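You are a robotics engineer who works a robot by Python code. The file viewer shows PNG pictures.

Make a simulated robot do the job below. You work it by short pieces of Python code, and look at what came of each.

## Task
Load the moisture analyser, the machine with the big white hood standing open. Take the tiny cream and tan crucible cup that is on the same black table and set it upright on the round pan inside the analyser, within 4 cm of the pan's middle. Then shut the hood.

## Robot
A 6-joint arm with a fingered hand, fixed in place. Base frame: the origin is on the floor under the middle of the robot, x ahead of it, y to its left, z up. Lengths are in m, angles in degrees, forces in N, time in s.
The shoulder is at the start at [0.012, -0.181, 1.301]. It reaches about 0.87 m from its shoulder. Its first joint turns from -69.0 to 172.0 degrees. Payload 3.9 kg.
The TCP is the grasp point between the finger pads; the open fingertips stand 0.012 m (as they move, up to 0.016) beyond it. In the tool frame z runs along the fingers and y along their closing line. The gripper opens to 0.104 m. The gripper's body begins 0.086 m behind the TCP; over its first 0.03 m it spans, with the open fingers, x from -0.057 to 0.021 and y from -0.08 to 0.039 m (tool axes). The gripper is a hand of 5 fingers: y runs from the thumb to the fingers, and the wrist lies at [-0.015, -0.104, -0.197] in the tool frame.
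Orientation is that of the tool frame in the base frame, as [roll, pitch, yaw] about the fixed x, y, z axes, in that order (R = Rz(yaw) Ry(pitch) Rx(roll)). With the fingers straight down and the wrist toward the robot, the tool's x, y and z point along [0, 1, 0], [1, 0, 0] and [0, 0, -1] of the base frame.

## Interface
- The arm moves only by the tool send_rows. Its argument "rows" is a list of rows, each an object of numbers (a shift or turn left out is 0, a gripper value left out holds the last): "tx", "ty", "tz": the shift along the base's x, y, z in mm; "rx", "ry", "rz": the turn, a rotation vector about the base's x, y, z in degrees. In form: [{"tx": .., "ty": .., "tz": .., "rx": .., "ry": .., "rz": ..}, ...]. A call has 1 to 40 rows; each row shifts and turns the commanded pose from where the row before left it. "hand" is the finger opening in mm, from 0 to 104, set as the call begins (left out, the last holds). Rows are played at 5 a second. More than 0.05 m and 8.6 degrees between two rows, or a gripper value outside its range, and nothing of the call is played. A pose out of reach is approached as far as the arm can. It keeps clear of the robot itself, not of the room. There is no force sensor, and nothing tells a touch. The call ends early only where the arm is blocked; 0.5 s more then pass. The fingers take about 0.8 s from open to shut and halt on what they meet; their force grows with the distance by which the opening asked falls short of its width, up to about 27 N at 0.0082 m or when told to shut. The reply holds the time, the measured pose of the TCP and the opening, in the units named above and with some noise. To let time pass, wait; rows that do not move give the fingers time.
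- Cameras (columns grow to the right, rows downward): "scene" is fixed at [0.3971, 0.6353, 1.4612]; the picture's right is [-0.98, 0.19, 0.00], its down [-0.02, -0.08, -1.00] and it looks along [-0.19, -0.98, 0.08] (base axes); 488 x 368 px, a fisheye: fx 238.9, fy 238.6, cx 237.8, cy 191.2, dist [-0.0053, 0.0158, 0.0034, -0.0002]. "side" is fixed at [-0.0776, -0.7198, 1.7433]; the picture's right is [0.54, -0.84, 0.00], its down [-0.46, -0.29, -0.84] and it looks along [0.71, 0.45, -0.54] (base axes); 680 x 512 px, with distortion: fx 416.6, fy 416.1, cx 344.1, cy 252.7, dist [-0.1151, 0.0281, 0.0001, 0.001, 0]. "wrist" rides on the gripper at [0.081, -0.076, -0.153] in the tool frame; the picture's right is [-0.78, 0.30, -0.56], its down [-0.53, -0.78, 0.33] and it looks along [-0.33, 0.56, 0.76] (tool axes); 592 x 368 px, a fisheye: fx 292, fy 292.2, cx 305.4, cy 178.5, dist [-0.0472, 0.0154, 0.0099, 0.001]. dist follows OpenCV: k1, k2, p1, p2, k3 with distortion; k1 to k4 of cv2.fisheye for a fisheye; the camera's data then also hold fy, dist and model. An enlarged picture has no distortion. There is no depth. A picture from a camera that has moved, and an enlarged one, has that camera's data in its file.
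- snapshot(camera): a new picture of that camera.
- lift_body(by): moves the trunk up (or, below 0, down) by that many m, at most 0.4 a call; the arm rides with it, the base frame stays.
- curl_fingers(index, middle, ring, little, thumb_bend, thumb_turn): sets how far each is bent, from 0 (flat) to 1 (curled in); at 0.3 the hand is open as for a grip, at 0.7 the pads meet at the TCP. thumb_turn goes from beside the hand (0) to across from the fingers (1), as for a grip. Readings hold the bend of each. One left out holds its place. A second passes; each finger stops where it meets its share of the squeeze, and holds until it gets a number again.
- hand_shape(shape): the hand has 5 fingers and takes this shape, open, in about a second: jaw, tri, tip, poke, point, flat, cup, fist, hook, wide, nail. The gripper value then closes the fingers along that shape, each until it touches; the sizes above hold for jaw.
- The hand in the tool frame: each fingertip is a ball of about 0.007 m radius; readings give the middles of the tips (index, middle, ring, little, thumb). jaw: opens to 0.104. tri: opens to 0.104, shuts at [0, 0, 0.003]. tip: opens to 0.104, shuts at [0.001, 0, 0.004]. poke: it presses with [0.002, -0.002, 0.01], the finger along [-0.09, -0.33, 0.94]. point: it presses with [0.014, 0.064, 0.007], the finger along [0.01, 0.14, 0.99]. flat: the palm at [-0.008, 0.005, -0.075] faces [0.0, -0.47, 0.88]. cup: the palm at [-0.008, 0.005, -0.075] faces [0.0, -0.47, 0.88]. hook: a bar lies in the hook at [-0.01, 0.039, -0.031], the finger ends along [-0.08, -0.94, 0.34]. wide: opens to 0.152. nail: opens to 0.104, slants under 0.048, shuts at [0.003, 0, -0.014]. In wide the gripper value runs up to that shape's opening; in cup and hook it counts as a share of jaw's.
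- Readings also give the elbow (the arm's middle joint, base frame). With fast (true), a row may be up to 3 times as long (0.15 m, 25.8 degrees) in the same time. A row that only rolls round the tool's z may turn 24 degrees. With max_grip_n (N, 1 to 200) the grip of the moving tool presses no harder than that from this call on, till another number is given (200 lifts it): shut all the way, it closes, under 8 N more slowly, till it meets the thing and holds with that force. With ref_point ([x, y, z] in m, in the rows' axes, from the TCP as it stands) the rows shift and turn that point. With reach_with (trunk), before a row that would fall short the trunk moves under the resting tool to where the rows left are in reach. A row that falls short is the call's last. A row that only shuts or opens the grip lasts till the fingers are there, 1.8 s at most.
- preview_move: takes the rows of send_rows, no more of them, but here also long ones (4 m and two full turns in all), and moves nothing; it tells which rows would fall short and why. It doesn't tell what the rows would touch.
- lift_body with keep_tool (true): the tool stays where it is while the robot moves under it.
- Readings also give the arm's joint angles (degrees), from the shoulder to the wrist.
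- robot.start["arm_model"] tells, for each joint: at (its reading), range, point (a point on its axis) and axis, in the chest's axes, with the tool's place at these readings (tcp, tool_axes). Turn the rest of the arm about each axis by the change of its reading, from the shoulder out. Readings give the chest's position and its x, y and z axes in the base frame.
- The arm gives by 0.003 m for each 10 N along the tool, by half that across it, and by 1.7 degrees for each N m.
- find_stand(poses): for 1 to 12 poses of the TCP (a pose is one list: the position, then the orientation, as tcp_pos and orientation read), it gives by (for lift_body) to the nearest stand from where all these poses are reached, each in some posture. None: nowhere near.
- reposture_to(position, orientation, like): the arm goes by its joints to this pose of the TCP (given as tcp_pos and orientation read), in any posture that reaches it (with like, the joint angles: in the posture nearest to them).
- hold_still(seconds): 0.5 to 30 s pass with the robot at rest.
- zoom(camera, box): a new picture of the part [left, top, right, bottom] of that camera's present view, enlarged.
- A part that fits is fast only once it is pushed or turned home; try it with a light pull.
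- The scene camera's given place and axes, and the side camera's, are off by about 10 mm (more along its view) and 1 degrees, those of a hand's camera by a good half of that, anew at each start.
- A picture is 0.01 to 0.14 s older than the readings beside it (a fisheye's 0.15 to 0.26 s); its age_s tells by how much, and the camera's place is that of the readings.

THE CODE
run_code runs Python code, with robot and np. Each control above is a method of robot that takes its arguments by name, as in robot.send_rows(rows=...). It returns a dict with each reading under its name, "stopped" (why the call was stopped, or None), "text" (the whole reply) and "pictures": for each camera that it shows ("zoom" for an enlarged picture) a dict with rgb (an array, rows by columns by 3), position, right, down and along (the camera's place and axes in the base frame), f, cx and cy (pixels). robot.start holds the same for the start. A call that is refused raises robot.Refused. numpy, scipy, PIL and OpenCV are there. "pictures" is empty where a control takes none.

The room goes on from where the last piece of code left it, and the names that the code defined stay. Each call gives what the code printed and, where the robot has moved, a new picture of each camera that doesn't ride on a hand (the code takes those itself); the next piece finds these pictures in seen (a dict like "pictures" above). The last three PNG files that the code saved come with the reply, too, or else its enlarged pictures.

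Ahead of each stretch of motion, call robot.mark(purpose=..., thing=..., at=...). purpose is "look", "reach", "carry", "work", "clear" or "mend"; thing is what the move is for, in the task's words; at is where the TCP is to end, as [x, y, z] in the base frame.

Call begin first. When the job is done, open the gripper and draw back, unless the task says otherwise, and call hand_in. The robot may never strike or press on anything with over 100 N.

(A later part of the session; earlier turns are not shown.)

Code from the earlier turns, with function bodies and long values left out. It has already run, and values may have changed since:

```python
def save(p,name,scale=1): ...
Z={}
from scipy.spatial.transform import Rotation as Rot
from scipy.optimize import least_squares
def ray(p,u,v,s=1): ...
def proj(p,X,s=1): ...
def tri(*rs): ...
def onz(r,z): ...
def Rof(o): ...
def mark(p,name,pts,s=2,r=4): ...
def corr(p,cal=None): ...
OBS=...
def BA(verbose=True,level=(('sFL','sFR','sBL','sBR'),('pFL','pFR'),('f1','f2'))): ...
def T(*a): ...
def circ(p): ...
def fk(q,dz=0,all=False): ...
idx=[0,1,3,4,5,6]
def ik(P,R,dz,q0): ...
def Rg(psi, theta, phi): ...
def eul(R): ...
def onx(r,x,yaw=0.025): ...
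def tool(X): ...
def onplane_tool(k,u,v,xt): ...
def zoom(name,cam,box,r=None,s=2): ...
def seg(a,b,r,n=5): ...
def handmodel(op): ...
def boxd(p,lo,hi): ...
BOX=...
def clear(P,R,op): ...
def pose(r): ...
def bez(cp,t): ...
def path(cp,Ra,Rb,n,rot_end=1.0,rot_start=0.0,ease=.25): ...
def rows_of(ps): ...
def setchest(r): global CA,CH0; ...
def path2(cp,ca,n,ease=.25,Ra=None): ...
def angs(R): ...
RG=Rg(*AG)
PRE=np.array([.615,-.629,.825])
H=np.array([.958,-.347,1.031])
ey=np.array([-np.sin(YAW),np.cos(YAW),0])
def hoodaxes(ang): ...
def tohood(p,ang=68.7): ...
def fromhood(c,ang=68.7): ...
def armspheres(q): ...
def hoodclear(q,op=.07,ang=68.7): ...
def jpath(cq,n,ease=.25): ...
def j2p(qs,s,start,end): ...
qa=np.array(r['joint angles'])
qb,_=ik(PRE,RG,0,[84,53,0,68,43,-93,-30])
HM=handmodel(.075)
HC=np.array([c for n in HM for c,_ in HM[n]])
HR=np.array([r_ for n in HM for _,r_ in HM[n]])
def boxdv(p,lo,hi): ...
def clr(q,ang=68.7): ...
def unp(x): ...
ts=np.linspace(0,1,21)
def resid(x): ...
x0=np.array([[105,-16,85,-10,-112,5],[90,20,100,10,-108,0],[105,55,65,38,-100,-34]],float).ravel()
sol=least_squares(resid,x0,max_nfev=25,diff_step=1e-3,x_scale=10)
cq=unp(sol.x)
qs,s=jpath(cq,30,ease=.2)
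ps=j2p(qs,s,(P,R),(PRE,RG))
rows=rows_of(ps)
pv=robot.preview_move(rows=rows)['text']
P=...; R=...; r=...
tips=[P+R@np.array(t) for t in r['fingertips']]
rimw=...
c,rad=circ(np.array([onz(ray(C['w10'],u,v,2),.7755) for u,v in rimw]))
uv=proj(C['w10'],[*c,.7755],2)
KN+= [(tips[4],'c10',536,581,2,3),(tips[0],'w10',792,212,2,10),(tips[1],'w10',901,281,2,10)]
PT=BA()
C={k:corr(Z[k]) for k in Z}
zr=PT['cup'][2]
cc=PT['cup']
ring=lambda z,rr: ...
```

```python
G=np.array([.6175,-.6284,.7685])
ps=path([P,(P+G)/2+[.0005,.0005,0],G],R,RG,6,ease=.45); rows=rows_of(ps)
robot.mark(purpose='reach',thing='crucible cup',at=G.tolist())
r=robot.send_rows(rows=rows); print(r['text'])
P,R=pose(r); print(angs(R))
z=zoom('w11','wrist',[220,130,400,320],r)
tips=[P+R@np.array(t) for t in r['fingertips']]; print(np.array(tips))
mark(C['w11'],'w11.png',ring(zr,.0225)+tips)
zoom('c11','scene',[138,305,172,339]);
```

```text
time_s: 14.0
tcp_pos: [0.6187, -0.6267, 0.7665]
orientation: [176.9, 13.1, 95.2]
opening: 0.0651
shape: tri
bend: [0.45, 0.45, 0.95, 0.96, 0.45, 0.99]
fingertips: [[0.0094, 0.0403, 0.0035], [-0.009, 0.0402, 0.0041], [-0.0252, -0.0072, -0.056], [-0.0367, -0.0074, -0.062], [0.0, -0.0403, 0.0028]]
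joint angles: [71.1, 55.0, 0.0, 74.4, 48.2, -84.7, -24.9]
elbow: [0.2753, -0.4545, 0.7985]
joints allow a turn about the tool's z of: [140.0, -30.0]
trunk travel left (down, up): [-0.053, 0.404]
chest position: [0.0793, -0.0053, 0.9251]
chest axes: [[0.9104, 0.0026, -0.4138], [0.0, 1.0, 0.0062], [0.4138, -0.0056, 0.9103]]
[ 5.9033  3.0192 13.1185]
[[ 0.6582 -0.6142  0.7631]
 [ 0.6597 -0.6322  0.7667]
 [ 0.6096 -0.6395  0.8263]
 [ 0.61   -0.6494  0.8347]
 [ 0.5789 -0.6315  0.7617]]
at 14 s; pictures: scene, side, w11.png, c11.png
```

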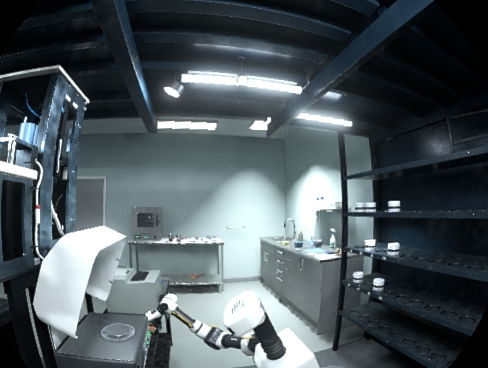

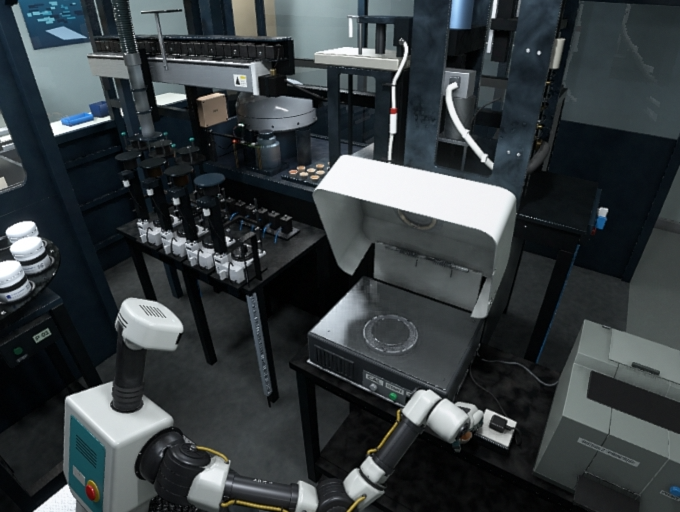

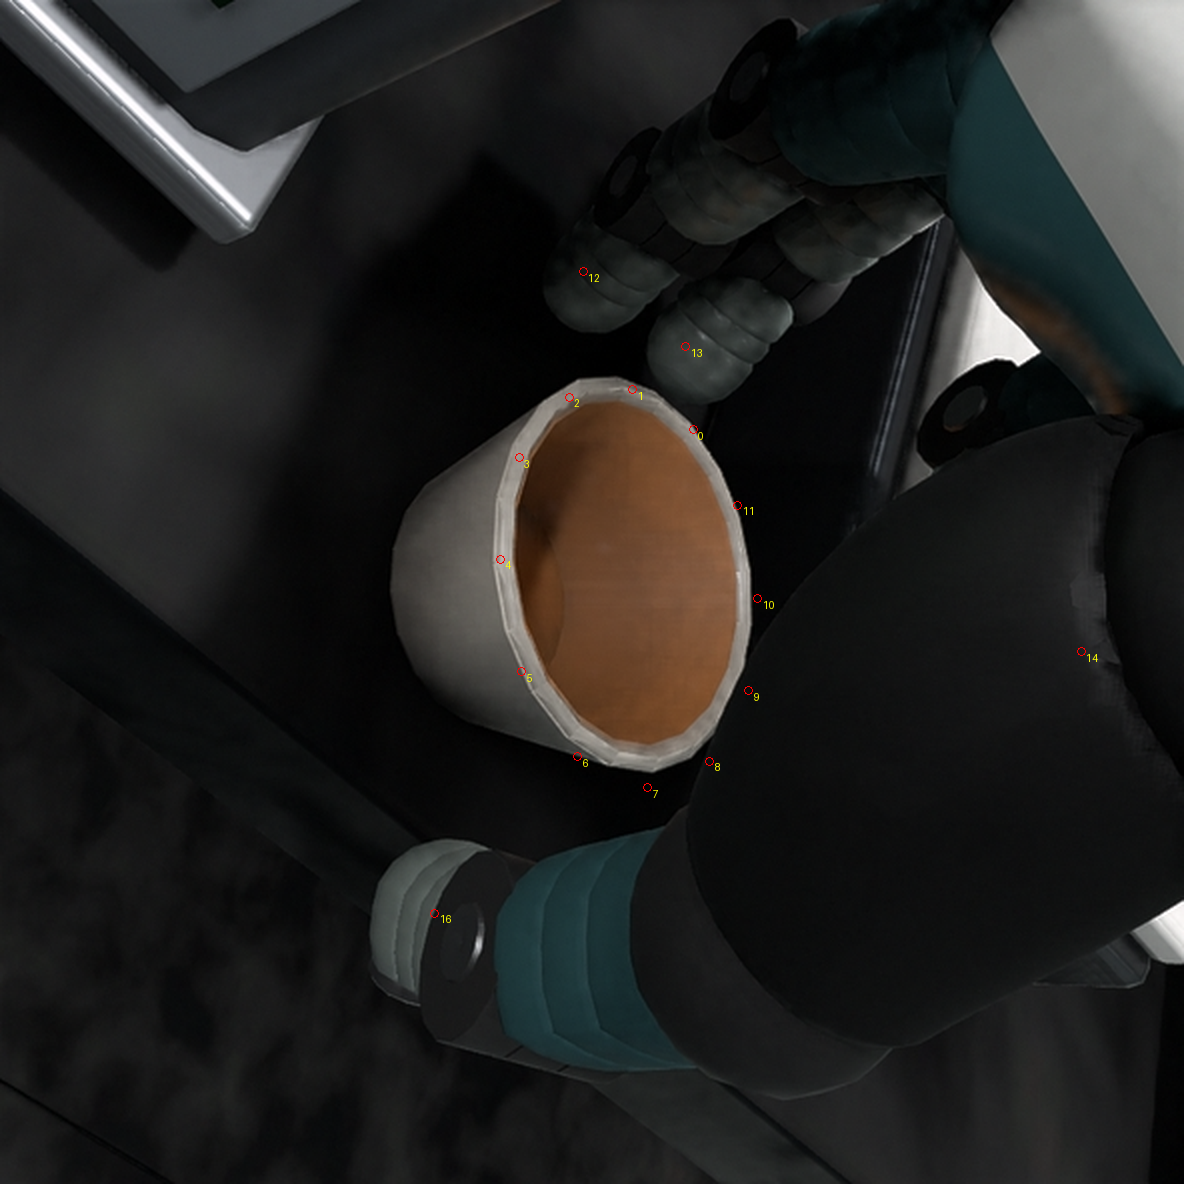

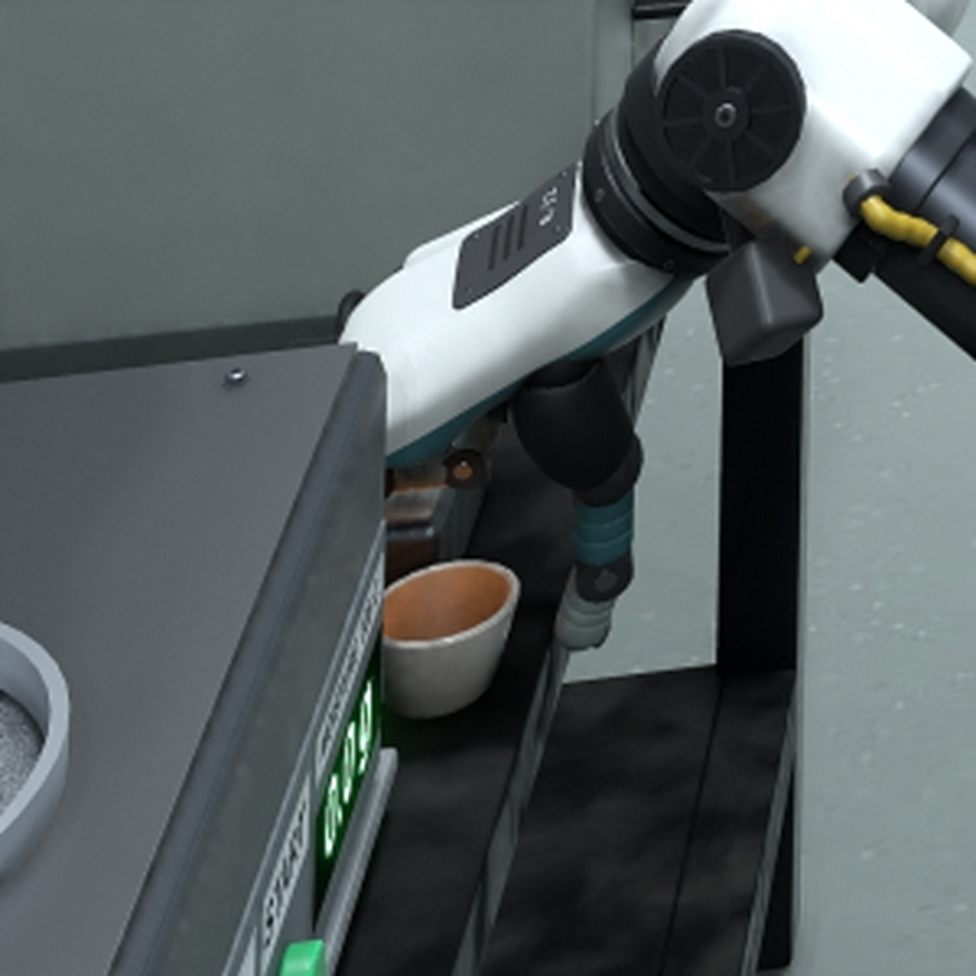

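```python
robot.mark(purpose='reach',thing='crucible cup',at=[.6187,-.628,.768])
r=robot.send_rows(rows=[dict(ty=-1.3,tz=1.3)]+[{}]*5,hand=0,max_grip_n=6); print(r['text'])
P,R=pose(r)
z=zoom('w12','wrist',[220,130,400,320],r)
tips=[P+R@np.array(t) for t in r['fingertips']]; print(np.array(tips))
mark(C['w12'],'w12.png',ring(zr,.0225)+tips)
zoom('c12','scene',[138,305,172,339]);
```

```text
time_s: 15.7
tcp_pos: [0.6177, -0.6292, 0.7696]
orientation: [176.9, 13.1, 95.2]
opening: 0.0304
shape: tri
bend: [0.61, 0.59, 0.95, 0.96, 0.55, 1.0]
fingertips: [[0.0087, 0.0181, 0.0038], [-0.0098, 0.0209, 0.004], [-0.0252, -0.0072, -0.056], [-0.0367, -0.0074, -0.062], [-0.0002, -0.0279, 0.003]]
joint angles: [71.7, 55.0, 0.0, 73.9, 48.1, -84.9, -25.4]
elbow: [0.2792, -0.4546, 0.8008]
joints allow a turn about the tool's z of: [130.0, -30.0]
trunk travel left (down, up): [-0.053, 0.404]
chest position: [0.0792, -0.0053, 0.9251]
chest axes: [[0.9104, 0.0026, -0.4138], [0.0, 1.0, 0.0061], [0.4138, -0.0056, 0.9104]]
[[ 0.6352 -0.6197  0.7649]
 [ 0.6396 -0.6374  0.769 ]
 [ 0.6086 -0.642   0.8294]
 [ 0.609  -0.6519  0.8378]
 [ 0.5902 -0.6329  0.7653]]
at 16 s; pictures: scene, side, w12.png, c12.png
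```

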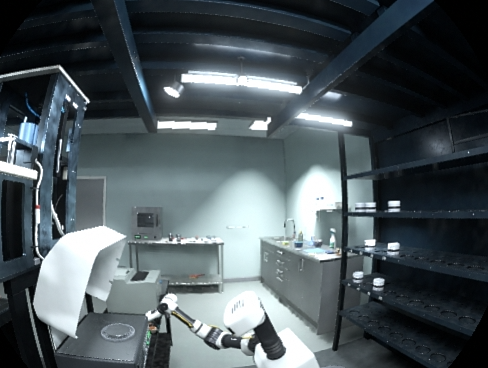

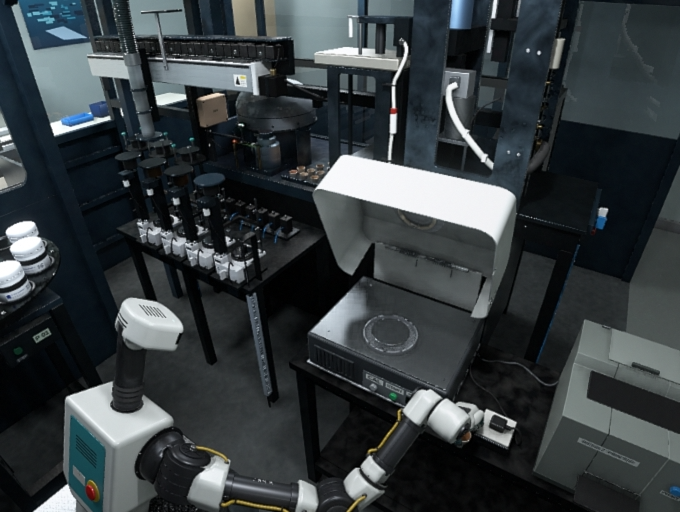

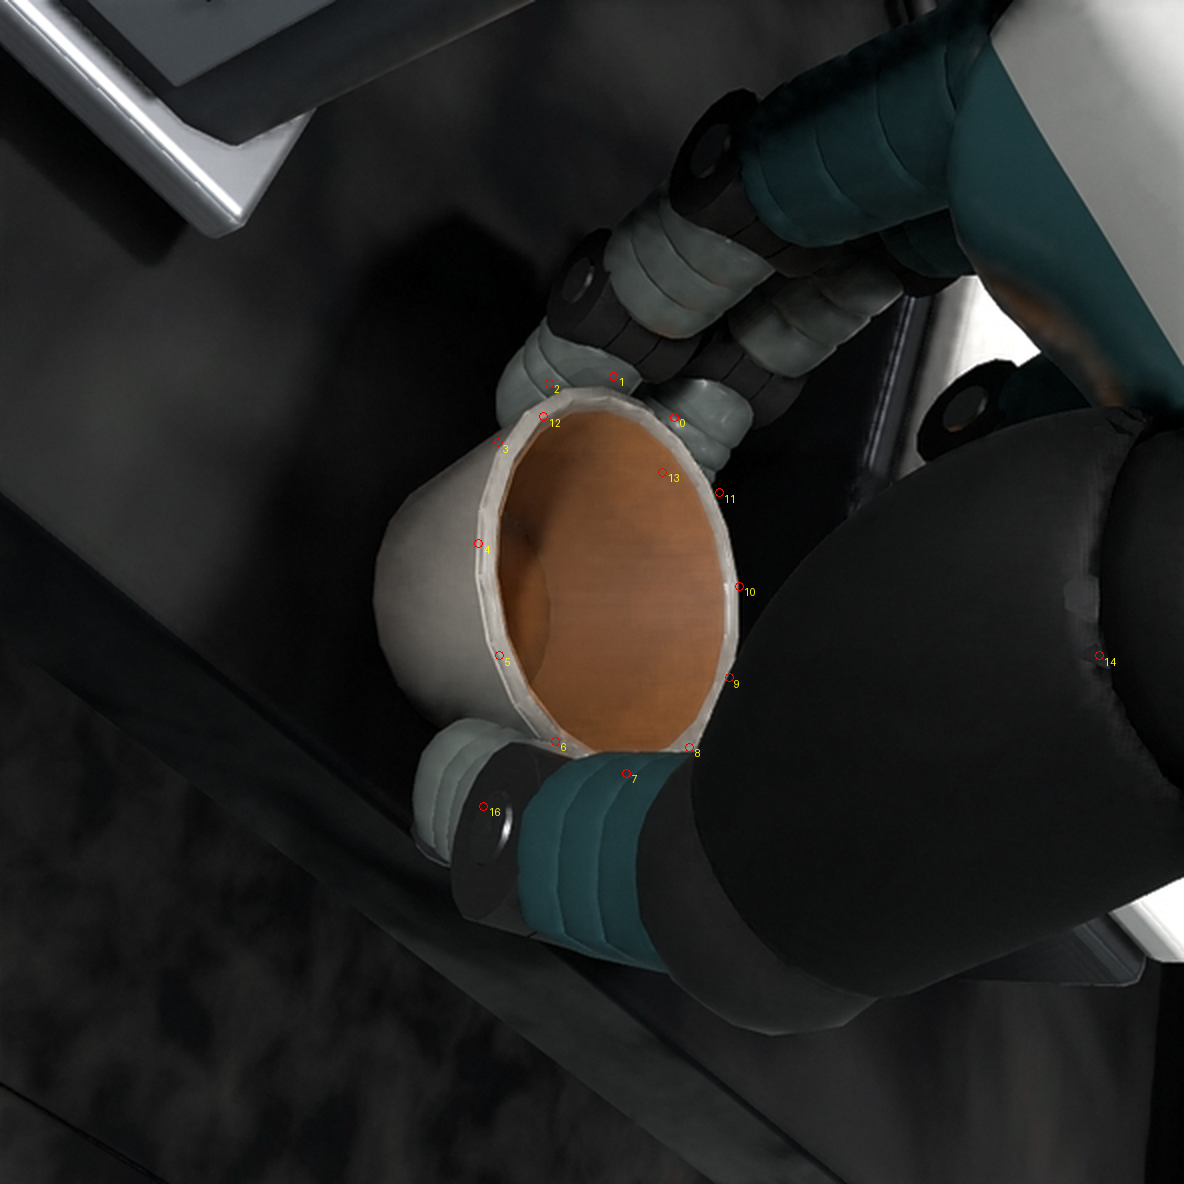

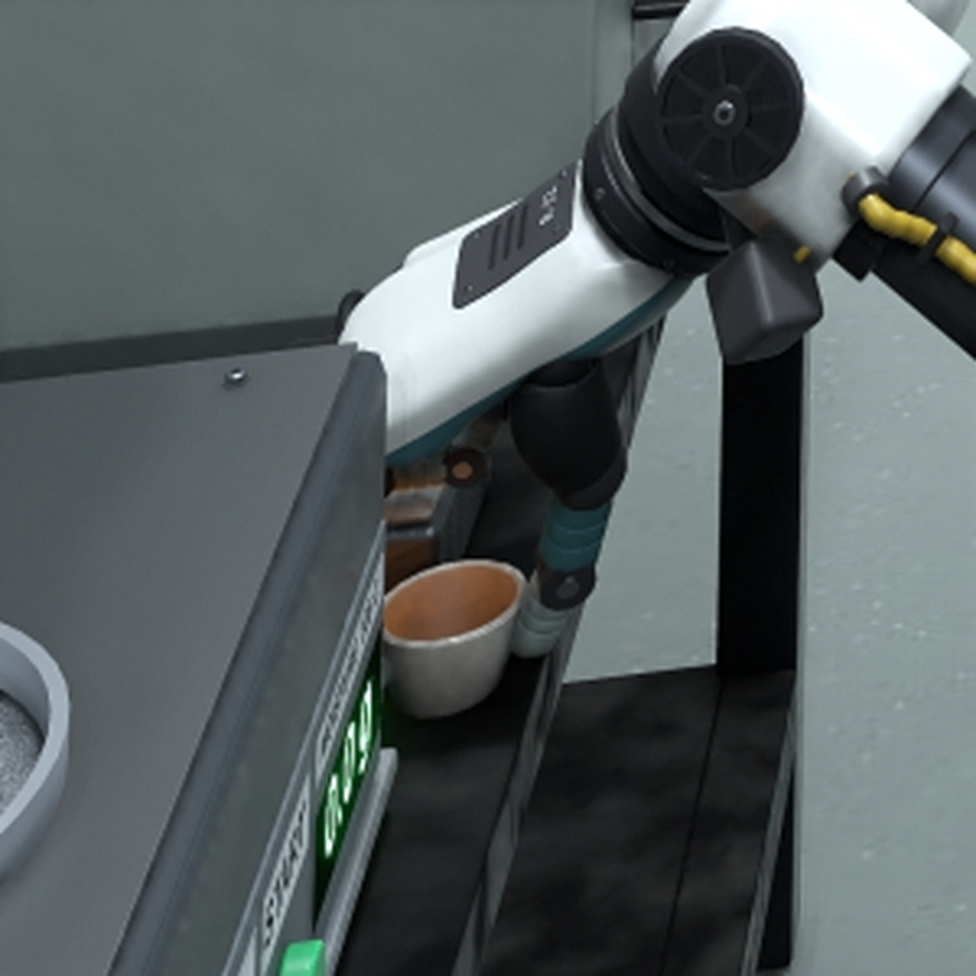

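```python
setchest(r); PG=P.copy(); RGm=R.copy()
cup_t=R.T@(np.array([.6155,-.629,.7505])-P); print('cup bottom in tool',cup_t)
pp=np.array([onz(ray(C['s3'],u,v,2),.9074) for u,v in[(523,375),(560,314),(630,299),(715,315),(762,385),(730,446),(650,465),(570,444)]]);print('pan',circ(pp))
a0=angs(R); AP=np.array([-8,a0[1],a0[2]]); RP=Rg(*AP)
PANC=np.array([.7335,-.3475,.9074])
PL=PANC-RP@cup_t; print('place',PL)
OVER=PL+[0,0,.022]
cp=[P,P+[0,-.004,.11],[.615,-.655,.95],[.65,-.60,1.0],[.73,-.42,.985],OVER+[0,0,.025],OVER]
ps=path2(cp,[a0,a0,a0,a0+[-5,4,0],AP+[0,4,0],AP,AP],22,ease=.3,Ra=R)
q=np.array(r['joint angles'])
for p,rr in ps:
    q,e=ik(p,rr,0,q); c=clear(p,rr,.036); cb=p+rr@cup_t
    print(p,angs(rr).round(0),q.round(0),round(e,1),c['ana'],c['sock'],hoodclear(q),'cup',round(1000*(boxd(cb+[0,0,.013],*BOX['ana'])-.026)))
rows=rows_of(ps); print(robot.preview_move(rows=rows)['text'])
```

```text
cup bottom in tool [ 0.0047 -0.0032  0.0184]
pan (array([ 0.7345, -0.3466]), np.float64(0.055623723047851834))
place [ 0.7356 -0.3482  0.9265]
[ 0.6177 -0.6292  0.7696] [ 6.  3. 13.] [ 73.  55.   0.  72.  48. -85. -27.] 0.0 (17, 'index') (11, 'ring') (219, 'palm') cup 34
[ 0.6177 -0.6293  0.7733] [ 6.  3. 13.] [ 74.  55.   0.  72.  48. -86. -27.] 0.0 (17, 'index') (12, 'middle') (218, 'middle') cup 34
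[ 0.6177 -0.6298  0.7822] [ 6.  3. 13.] [ 76.  55.   0.  71.  47. -87. -27.] 0.0 (17, 'palm') (11, 'middle') (213, 'middle') cup 35
[ 0.6177 -0.6305  0.7957] [ 6.  3. 13.] [ 79.  54.   0.  70.  45. -89. -28.] 0.0 (18, 'palm') (11, 'middle') (205, 'middle') cup 35
[ 0.6178 -0.6316  0.8133] [ 6.  3. 13.] [ 83.  53.   0.  68.  43. -91. -30.] 0.0 (19, 'palm') (19, 'middle') (196, 'middle') cup 36
[ 0.6182 -0.6327  0.8348] [ 6.  3. 13.] [ 88.  51.   0.  65.  40. -94. -32.] 0.0 (24, 'index') (37, 'middle') (184, 'middle') cup 37
[ 0.6195 -0.6328  0.86  ] [ 6.  3. 13.] [ 95.  49.   0.  62.  35. -96. -34.] 0.0 (31, 'index') (61, 'middle') (172, 'middle') cup 38
[ 0.6229 -0.6295  0.8884] [ 5.  4. 13.] [102.  46.   0.  58.  30. -98. -36.] 0.0 (38, 'index') (89, 'middle') (158, 'middle') cup 34
[ 0.6294 -0.6202  0.915 ] [ 4.  4. 13.] [108.  43.   0.  54.  25. -99. -36.] 0.0 (37, 'index') (116, 'thumb') (141, 'middle') cup 28
[ 0.6387 -0.6038  0.9366] [ 3.  4. 13.] [ 111.   40.    0.   53.   20. -100.  -35.] 0.0 (40, 'index') (140, 'thumb') (123, 'middle') cup 26
[ 0.6496 -0.5824  0.9522] [ 2.  5. 13.] [ 113.   37.    0.   54.   17. -101.  -32.] 0.0 (48, 'index') (162, 'thumb') (107, 'middle') cup 30
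[ 0.6611 -0.5584  0.9629] [ 0.  5. 13.] [ 113.   34.    0.   56.   14. -102.  -29.] 0.0 (57, 'thumb') (183, 'thumb') (92, 'middle') cup 39
[ 0.6724 -0.533   0.97  ] [-1.  5. 13.] [ 113.   30.    0.   57.   10. -102.  -26.] 0.0 (64, 'thumb') (203, 'middle') (78, 'middle') cup 46
[ 0.6836 -0.5068  0.9744] [-2.  5. 13.] [ 113.   27.    0.   59.    7. -103.  -24.] 0.0 (68, 'thumb') (221, 'middle') (66, 'middle') cup 50
[ 0.6943 -0.4801  0.9766] [-4.  5. 13.] [ 112.   24.    0.   60.    4. -103.  -21.] 0.0 (70, 'thumb') (239, 'middle') (54, 'middle') cup 52
[ 0.7045 -0.4531  0.9771] [-5.  5. 13.] [ 112.   20.    0.   60.    1. -104.  -18.] 0.0 (71, 'thumb') (258, 'middle') (44, 'middle') cup 53
[ 0.7141 -0.4262  0.9759] [-6.  5. 13.] [ 112.   17.    0.   60.   -3. -104.  -16.] 0.0 (70, 'thumb') (278, 'middle') (35, 'middle') cup 52
[ 0.7218 -0.4025  0.9732] [-7.  5. 13.] [ 112.   14.    0.   60.   -6. -104.  -14.] 0.0 (67, 'thumb') (295, 'middle') (28, 'middle') cup 49
[ 0.7278 -0.3824  0.9695] [-7.  4. 13.] [ 111.   11.    0.   60.   -8. -104.  -12.] 0.0 (64, 'thumb') (309, 'middle') (23, 'middle') cup 45
[ 0.7321 -0.3662  0.9647] [-8.  4. 13.] [ 111.    9.    0.   60.   -9. -104.  -11.] 0.0 (59, 'thumb') (320, 'middle') (21, 'middle') cup 41
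[ 0.7346 -0.3545  0.9588] [-8.  3. 13.] [ 110.    8.    0.   60.  -10. -104.  -10.] 0.0 (53, 'thumb') (327, 'middle') (20, 'middle') cup 35
[ 0.7355 -0.3489  0.9521] [-8.  3. 13.] [ 109.    7.    0.   61.  -11. -104.  -10.] 0.0 (47, 'index') (329, 'middle') (21, 'middle') cup 28
[ 0.7356 -0.3482  0.9485] [-8.  3. 13.] [ 108.    7.    0.   61.  -11. -104.  -10.] 0.0 (43, 'index') (328, 'middle') (23, 'middle') cup 24
every row is in reach
fingertips at the last pose, as now bent (base frame): [[0.756, -0.342, 0.943], [0.756, -0.36, 0.947], [0.725, -0.358, 1.006], [0.722, -0.367, 1.016], [0.709, -0.344, 0.943]]
at 16 s; pictures: scene, side
```

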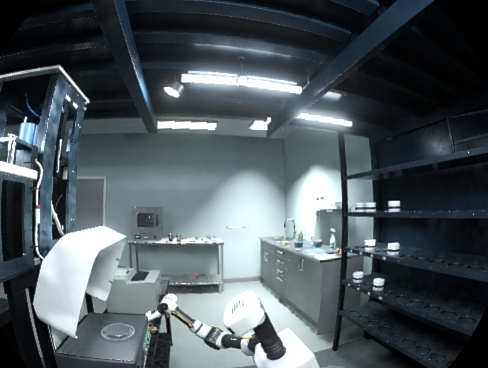

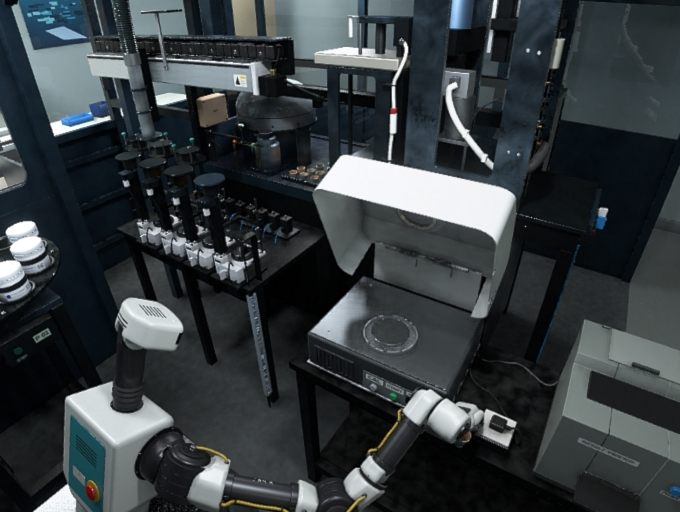

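```python
robot.mark(purpose='carry',thing='crucible cup',at=PL.tolist())
r=robot.send_rows(rows=rows); print(r['text'])
P,R=pose(r); print(angs(R))
z=zoom('w13','wrist',[180,110,400,330],r)
tips=[P+R@np.array(t) for t in r['fingertips']]
cb=P+R@cup_t
circle=lambda c,rr,n=12:[np.array(c)+[rr*np.cos(a),rr*np.sin(a),0] for a in np.linspace(0,2*np.pi,n,endpoint=False)]
mark(C['w13'],'w13.png',circle(cb+[0,0,.0262],.0225)+circle(PANC,.0556))
zoom('c13','scene',[98,305,138,345]); mark(C['c13'],'c13.png',circle(cb+[0,0,.0262],.0225,8)+circle(cb,.015,8)+circle(PANC,.0556),r=3)
zoom('s13','side',[355,290,430,360]);
```

```text
time_s: 20.6
tcp_pos: [0.7364, -0.3478, 0.9489]
orientation: [176.9, 12.9, 81.8]
opening: 0.0301
shape: tri
bend: [0.61, 0.6, 1.0, 1.0, 0.56, 1.0]
fingertips: [[0.0078, 0.0191, 0.0038], [-0.0077, 0.0197, 0.0047], [-0.0254, -0.0034, -0.0652], [-0.0365, -0.0049, -0.0717], [0.0007, -0.0264, 0.0025]]
joint angles: [107.7, 6.4, 0.0, 62.0, -11.1, -104.4, -9.5]
elbow: [0.4453, -0.2191, 0.8995]
joints allow a turn about the tool's z of: [80.0, -50.0]
trunk travel left (down, up): [-0.053, 0.404]
chest position: [0.081, -0.0048, 0.9241]
chest axes: [[0.9101, 0.0022, -0.4143], [0.0, 1.0, 0.0053], [0.4143, -0.0048, 0.9101]]
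[-7.5073  3.0217 12.9183]
at 21 s; pictures: scene, side, w13.png, c13.png, s13.png
```

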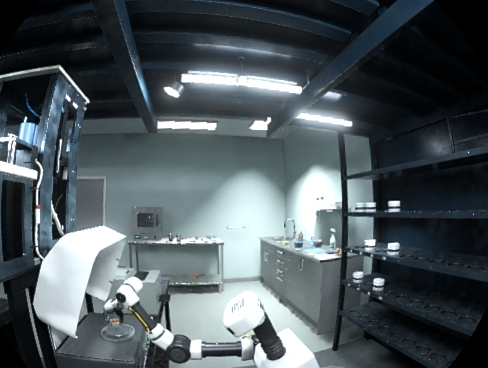

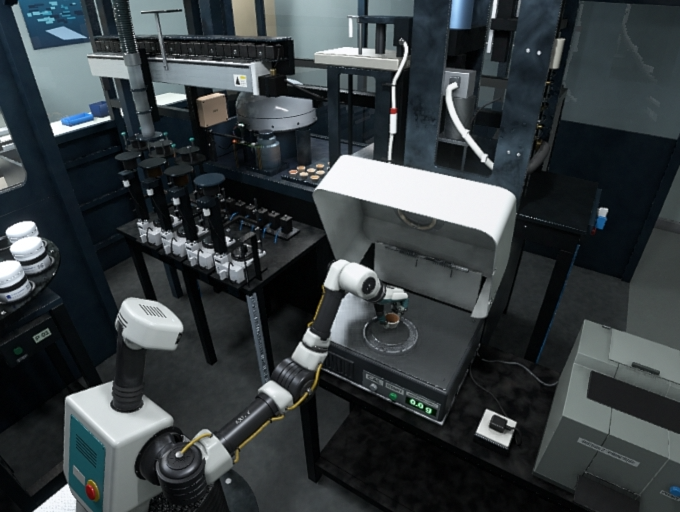

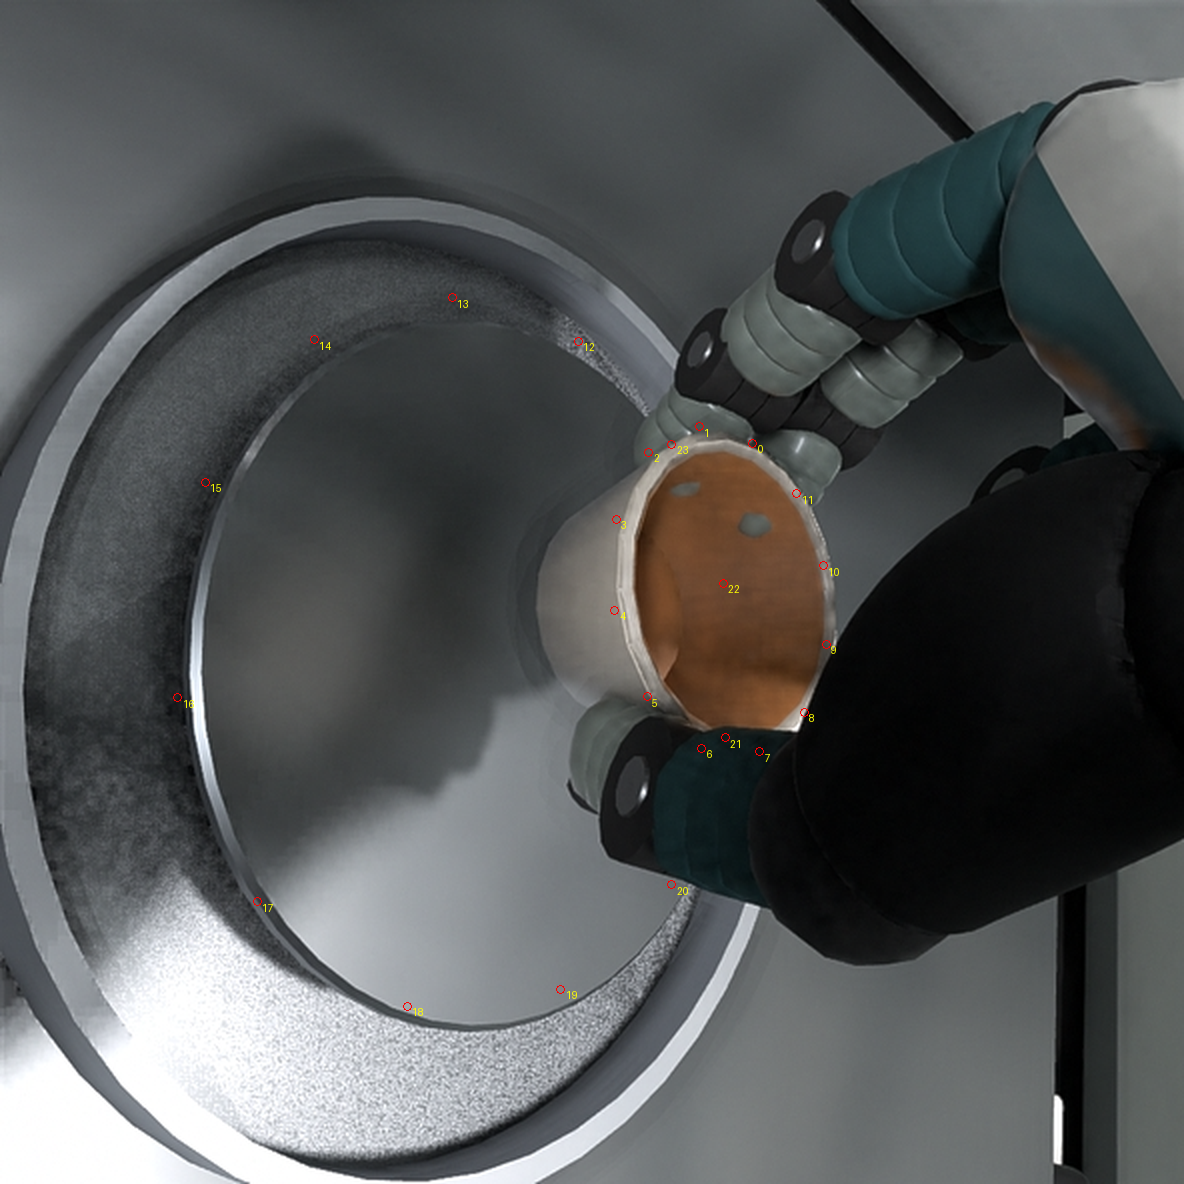

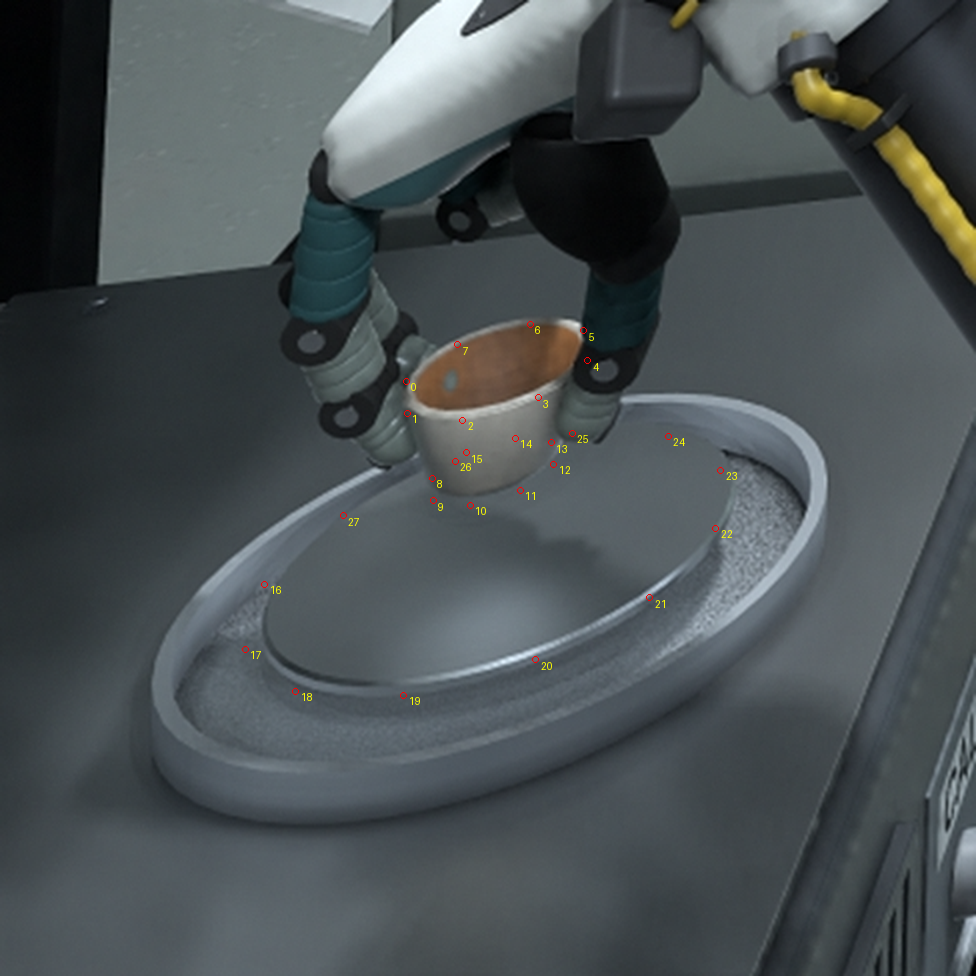

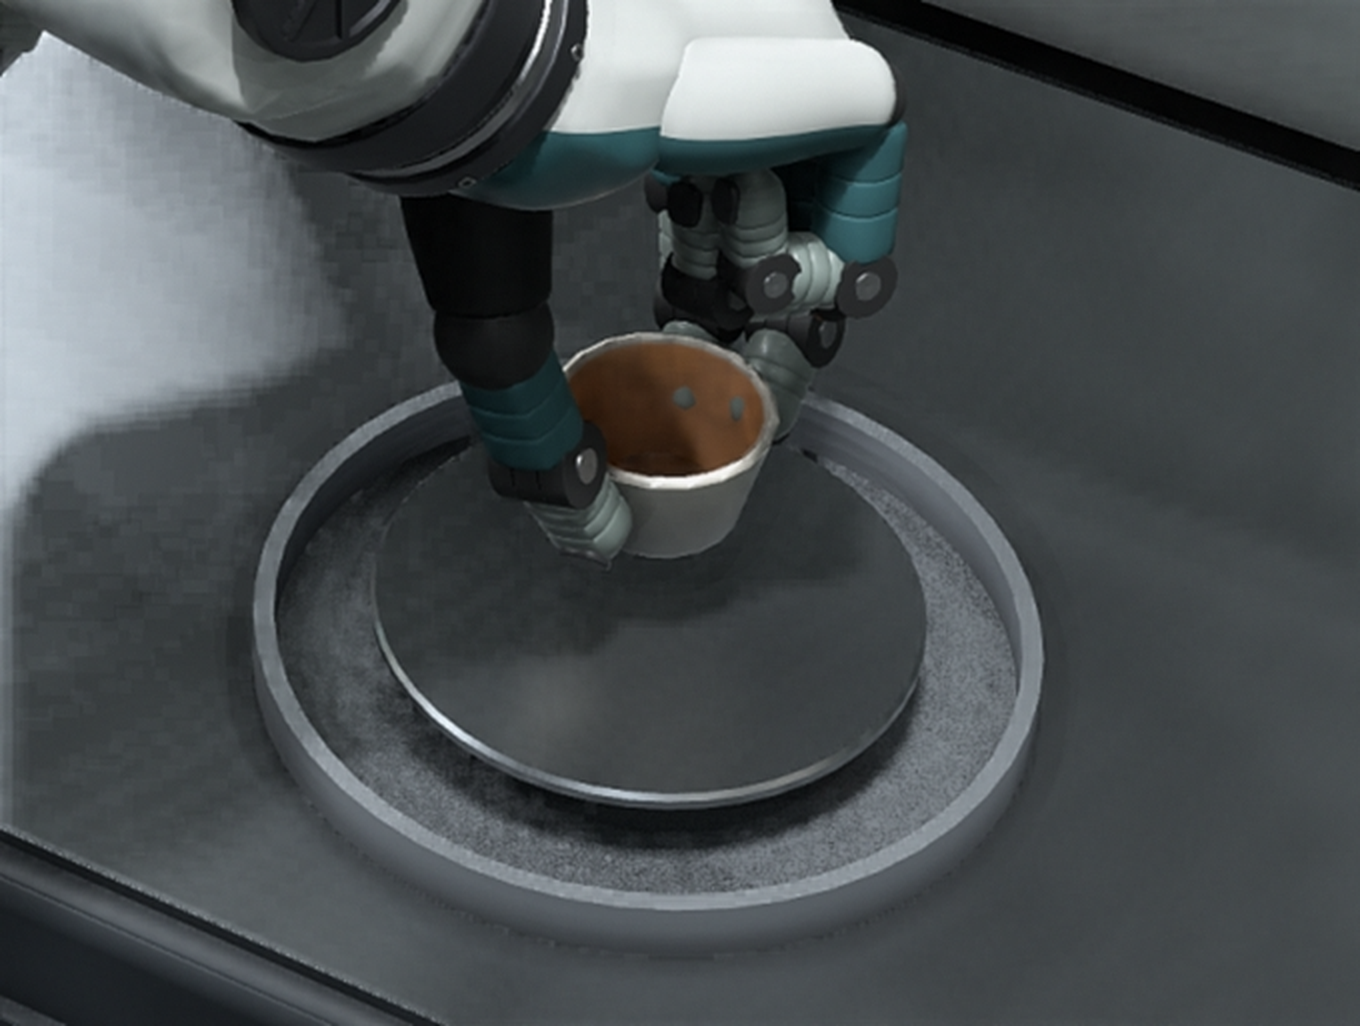

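```python
print('rim',T(('s13',667,410),('c13',499,368),('w13',727,596)))
panobs={'s13':[(375,590),(392,660),(450,728),(530,772),(600,789),(680,794),(760,783),(840,748),(905,688),(927,615),(905,545),(850,480),(400,505)],
'c13':[(265,612),(275,655),(330,680),(400,684),(470,671),(540,650),(620,612),(690,556),(728,505),(732,470),(300,555)],
'w13':[(208,680),(214,540),(262,430),(340,358),(440,324),(520,328),(222,800),(270,905),(350,988),(450,1023),(550,1015),(630,968),(680,905)]}
def fitc(obs,x0):
    def f(x):
        return np.concatenate([[np.hypot(*(onz(ray(C[k],u,v,2),x[2])[:2]-x[:2]))-x[3] for u,v in obs[k]] for k in obs])
    s=least_squares(f,x0); return s.x,np.std(s.fun)
print(fitc(panobs,[.733,-.347,.907,.055]))
print(fitc({k:panobs[k] for k in('s13','c13')},[.733,-.347,.907,.055]))
print(P+R@cup_t)
```

```text
rim (array([ 0.7337, -0.3475,  0.9561]), [0.0003, 0.0006, 0.0009])
(array([ 0.7308, -0.3483,  0.9097,  0.0542]), np.float64(0.0008776768631613538))
(array([ 0.731 , -0.3475,  0.9096,  0.0543]), np.float64(0.0005505711523211833))
[ 0.7343 -0.347   0.9298]
at 21 s; pictures: none, as the robot has not moved
```

```python
tgt=P+[-.0025,-.0004,-.0205]
robot.mark(purpose='carry',thing='crucible cup',at=tgt.tolist())
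fr=np.array([.2,.3,.25,.15,.1])
rows=[dict(tx=-2.5*f,ty=-.4*f,tz=-20.5*f) for f in fr]
r=robot.send_rows(rows=rows); print(r['text'])
P,R=pose(r)
zoom('c14','scene',[98,305,138,345]); zoom('s14','side',[355,290,430,360]); zoom('s15','side',[355,360,455,430],s=1);
```

```text
time_s: 21.8
tcp_pos: [0.7322, -0.3476, 0.9283]
orientation: [176.8, 13.0, 81.7]
opening: 0.0302
shape: tri
bend: [0.61, 0.6, 1.0, 1.0, 0.56, 1.0]
fingertips: [[0.0078, 0.0191, 0.0038], [-0.0077, 0.0197, 0.0047], [-0.0254, -0.0034, -0.0652], [-0.0365, -0.0049, -0.0717], [0.0007, -0.0246, 0.0027]]
joint angles: [103.9, 6.8, 0.0, 66.1, -10.6, -104.8, -9.3]
elbow: [0.4407, -0.2196, 0.8756]
joints allow a turn about the tool's z of: [80.0, -60.0]
trunk travel left (down, up): [-0.053, 0.404]
chest position: [0.0809, -0.0047, 0.9241]
chest axes: [[0.9102, 0.0022, -0.4142], [0.0, 1.0, 0.0052], [0.4142, -0.0048, 0.9102]]
at 22 s; pictures: scene, side, c14.png, s14.png, s15.png
```

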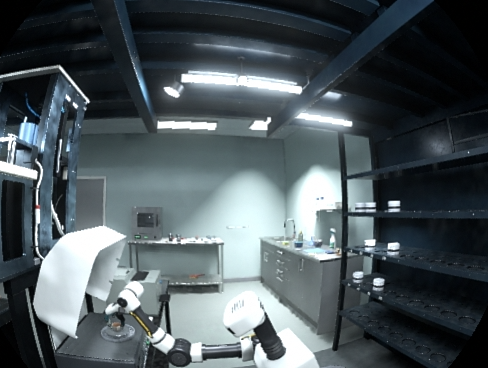

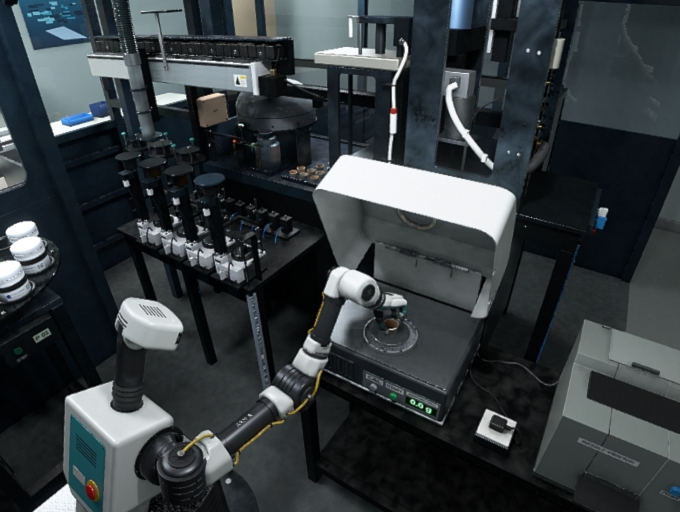

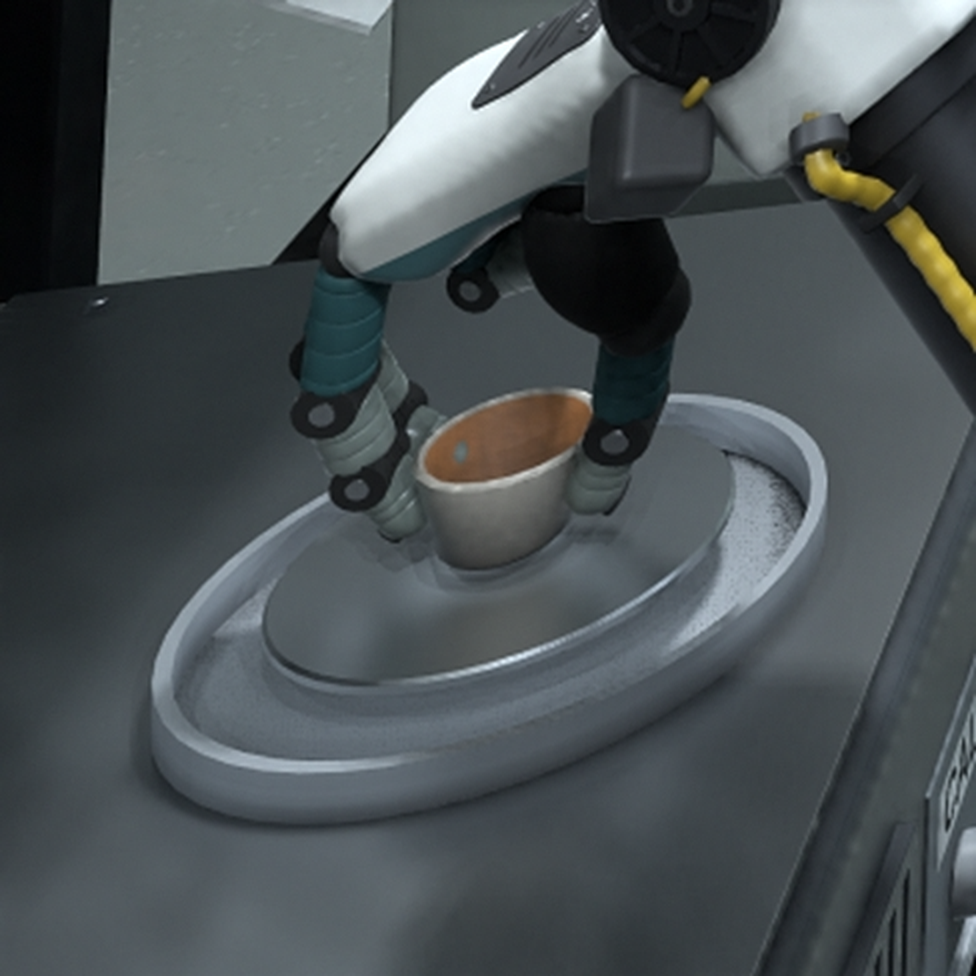

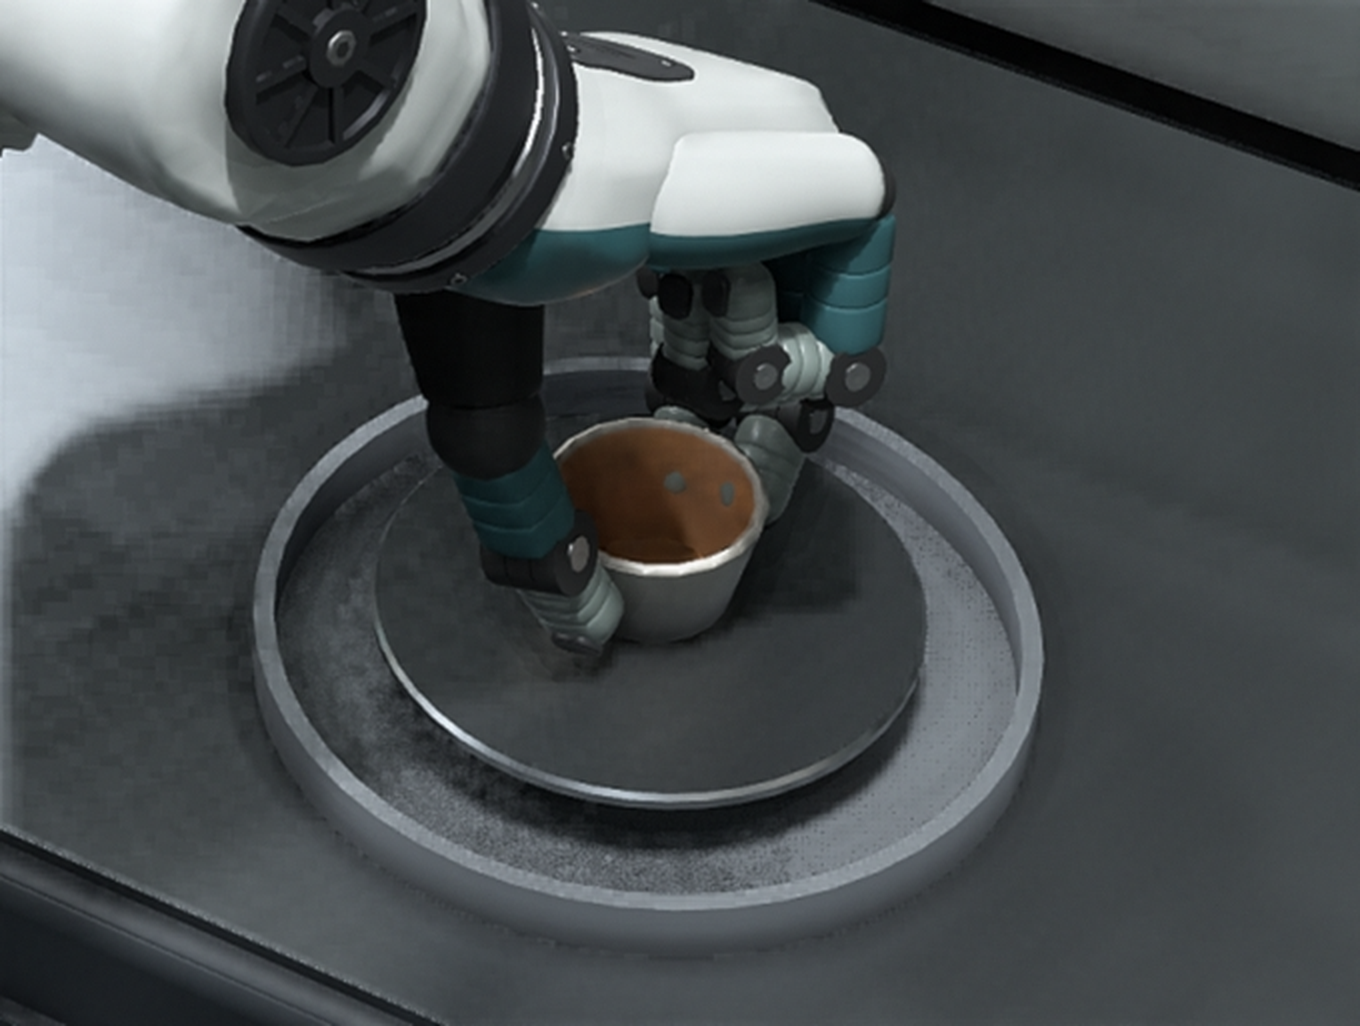

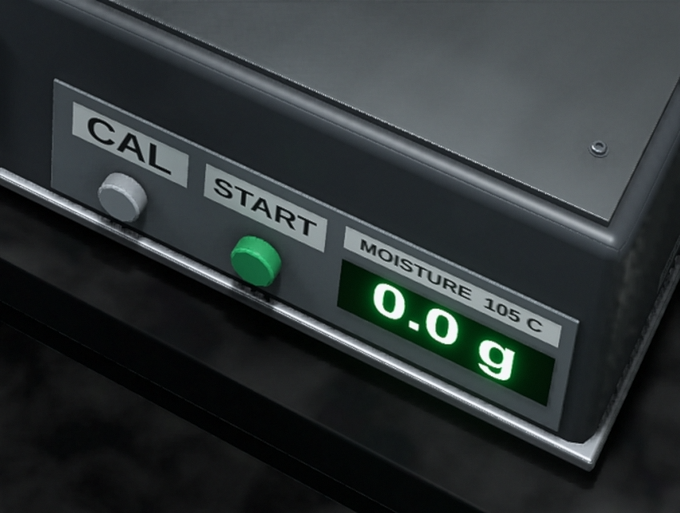

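```python
print('rim',T(('s14',657,496),('c14',508,440)))
def ony(rr,yh):
    o,d=rr; return o+d*((yh-(o-H)@ey)/(d@ey))
for yh in(.20,.235):
    print(yh,[tohood(ony(ray(C['c3'],u,v,2),yh))[[0,2]].round(3).tolist() for u,v in[(716,216),(520,153),(475,175),(400,237),(302,322),(220,470),(142,608),(148,660),(165,700),(442,765)]])
print('w',[tohood(ony(ray(C['w0z'],u,v,2),.22))[[0,2]].round(3).tolist() for u,v in[(745,131),(622,185),(598,215),(466,441)]])
for n,X in [('frontR',T(('s4',1010,485),('c6',835,268))[0]),('topL',T(('s4',305,94),('c6',150,285))[0]),('topR',T(('s4',1130,258),('c6',595,183))[0]),('hLB',PT['hLB']),('n1',T(('s4',1090,725),('c6',738,505))[0]),('n2',T(('s4',1063,885),('c6',632,735))[0])]:
    print(n,X,tohood(X))
for u,v in[(450,740),(975,920)]: print('backplate foot',onz(ray(C['s4'],u,v,2),.891))
Z['c15']=None; del Z['c15']
zoom('c15','scene',[25,275,85,345]); zoom('s16','side',[365,225,495,300]);
```

```text
rim (array([ 0.7312, -0.3482,  0.9367]), [0.0003, 0.0003])
0.2 [[0.359, -0.137], [0.36, -0.002], [0.337, 0.017], [0.285, 0.041], [0.217, 0.07], [0.118, 0.072], [0.03, 0.074], [0.001, 0.058], [-0.019, 0.039], [-0.025, -0.127]]
0.235 [[0.37, -0.146], [0.371, -0.017], [0.349, 0.001], [0.299, 0.024], [0.233, 0.051], [0.139, 0.053], [0.055, 0.056], [0.028, 0.04], [0.008, 0.021], [0.003, -0.137]]
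w [[0.163, 0.082], [-0.055, 0.089], [-0.075, 0.066], [-0.072, -0.123]]
frontR [ 0.7028 -0.5442  1.318 ] [ 0.3618 -0.1909 -0.1379]
topL [ 0.8167 -0.1443  1.3669] [ 0.3625  0.2061 -0.005 ]
topR [ 0.8277 -0.547   1.3678] [ 0.3629 -0.1968 -0.0036]
hLB [ 0.8342 -0.1536  0.9705] [-0.0131  0.1964 -0.1329]
n1 [ 0.7608 -0.5843  1.1814] [ 0.2139 -0.2325 -0.1345]
n2 [ 0.809  -0.5816  1.0575] [ 0.0809 -0.2309 -0.1345]
backplate foot [ 0.9543 -0.1668  0.891 ]
backplate foot [ 0.9632 -0.515   0.891 ]
at 22 s; pictures: c15.png, s16.png
```

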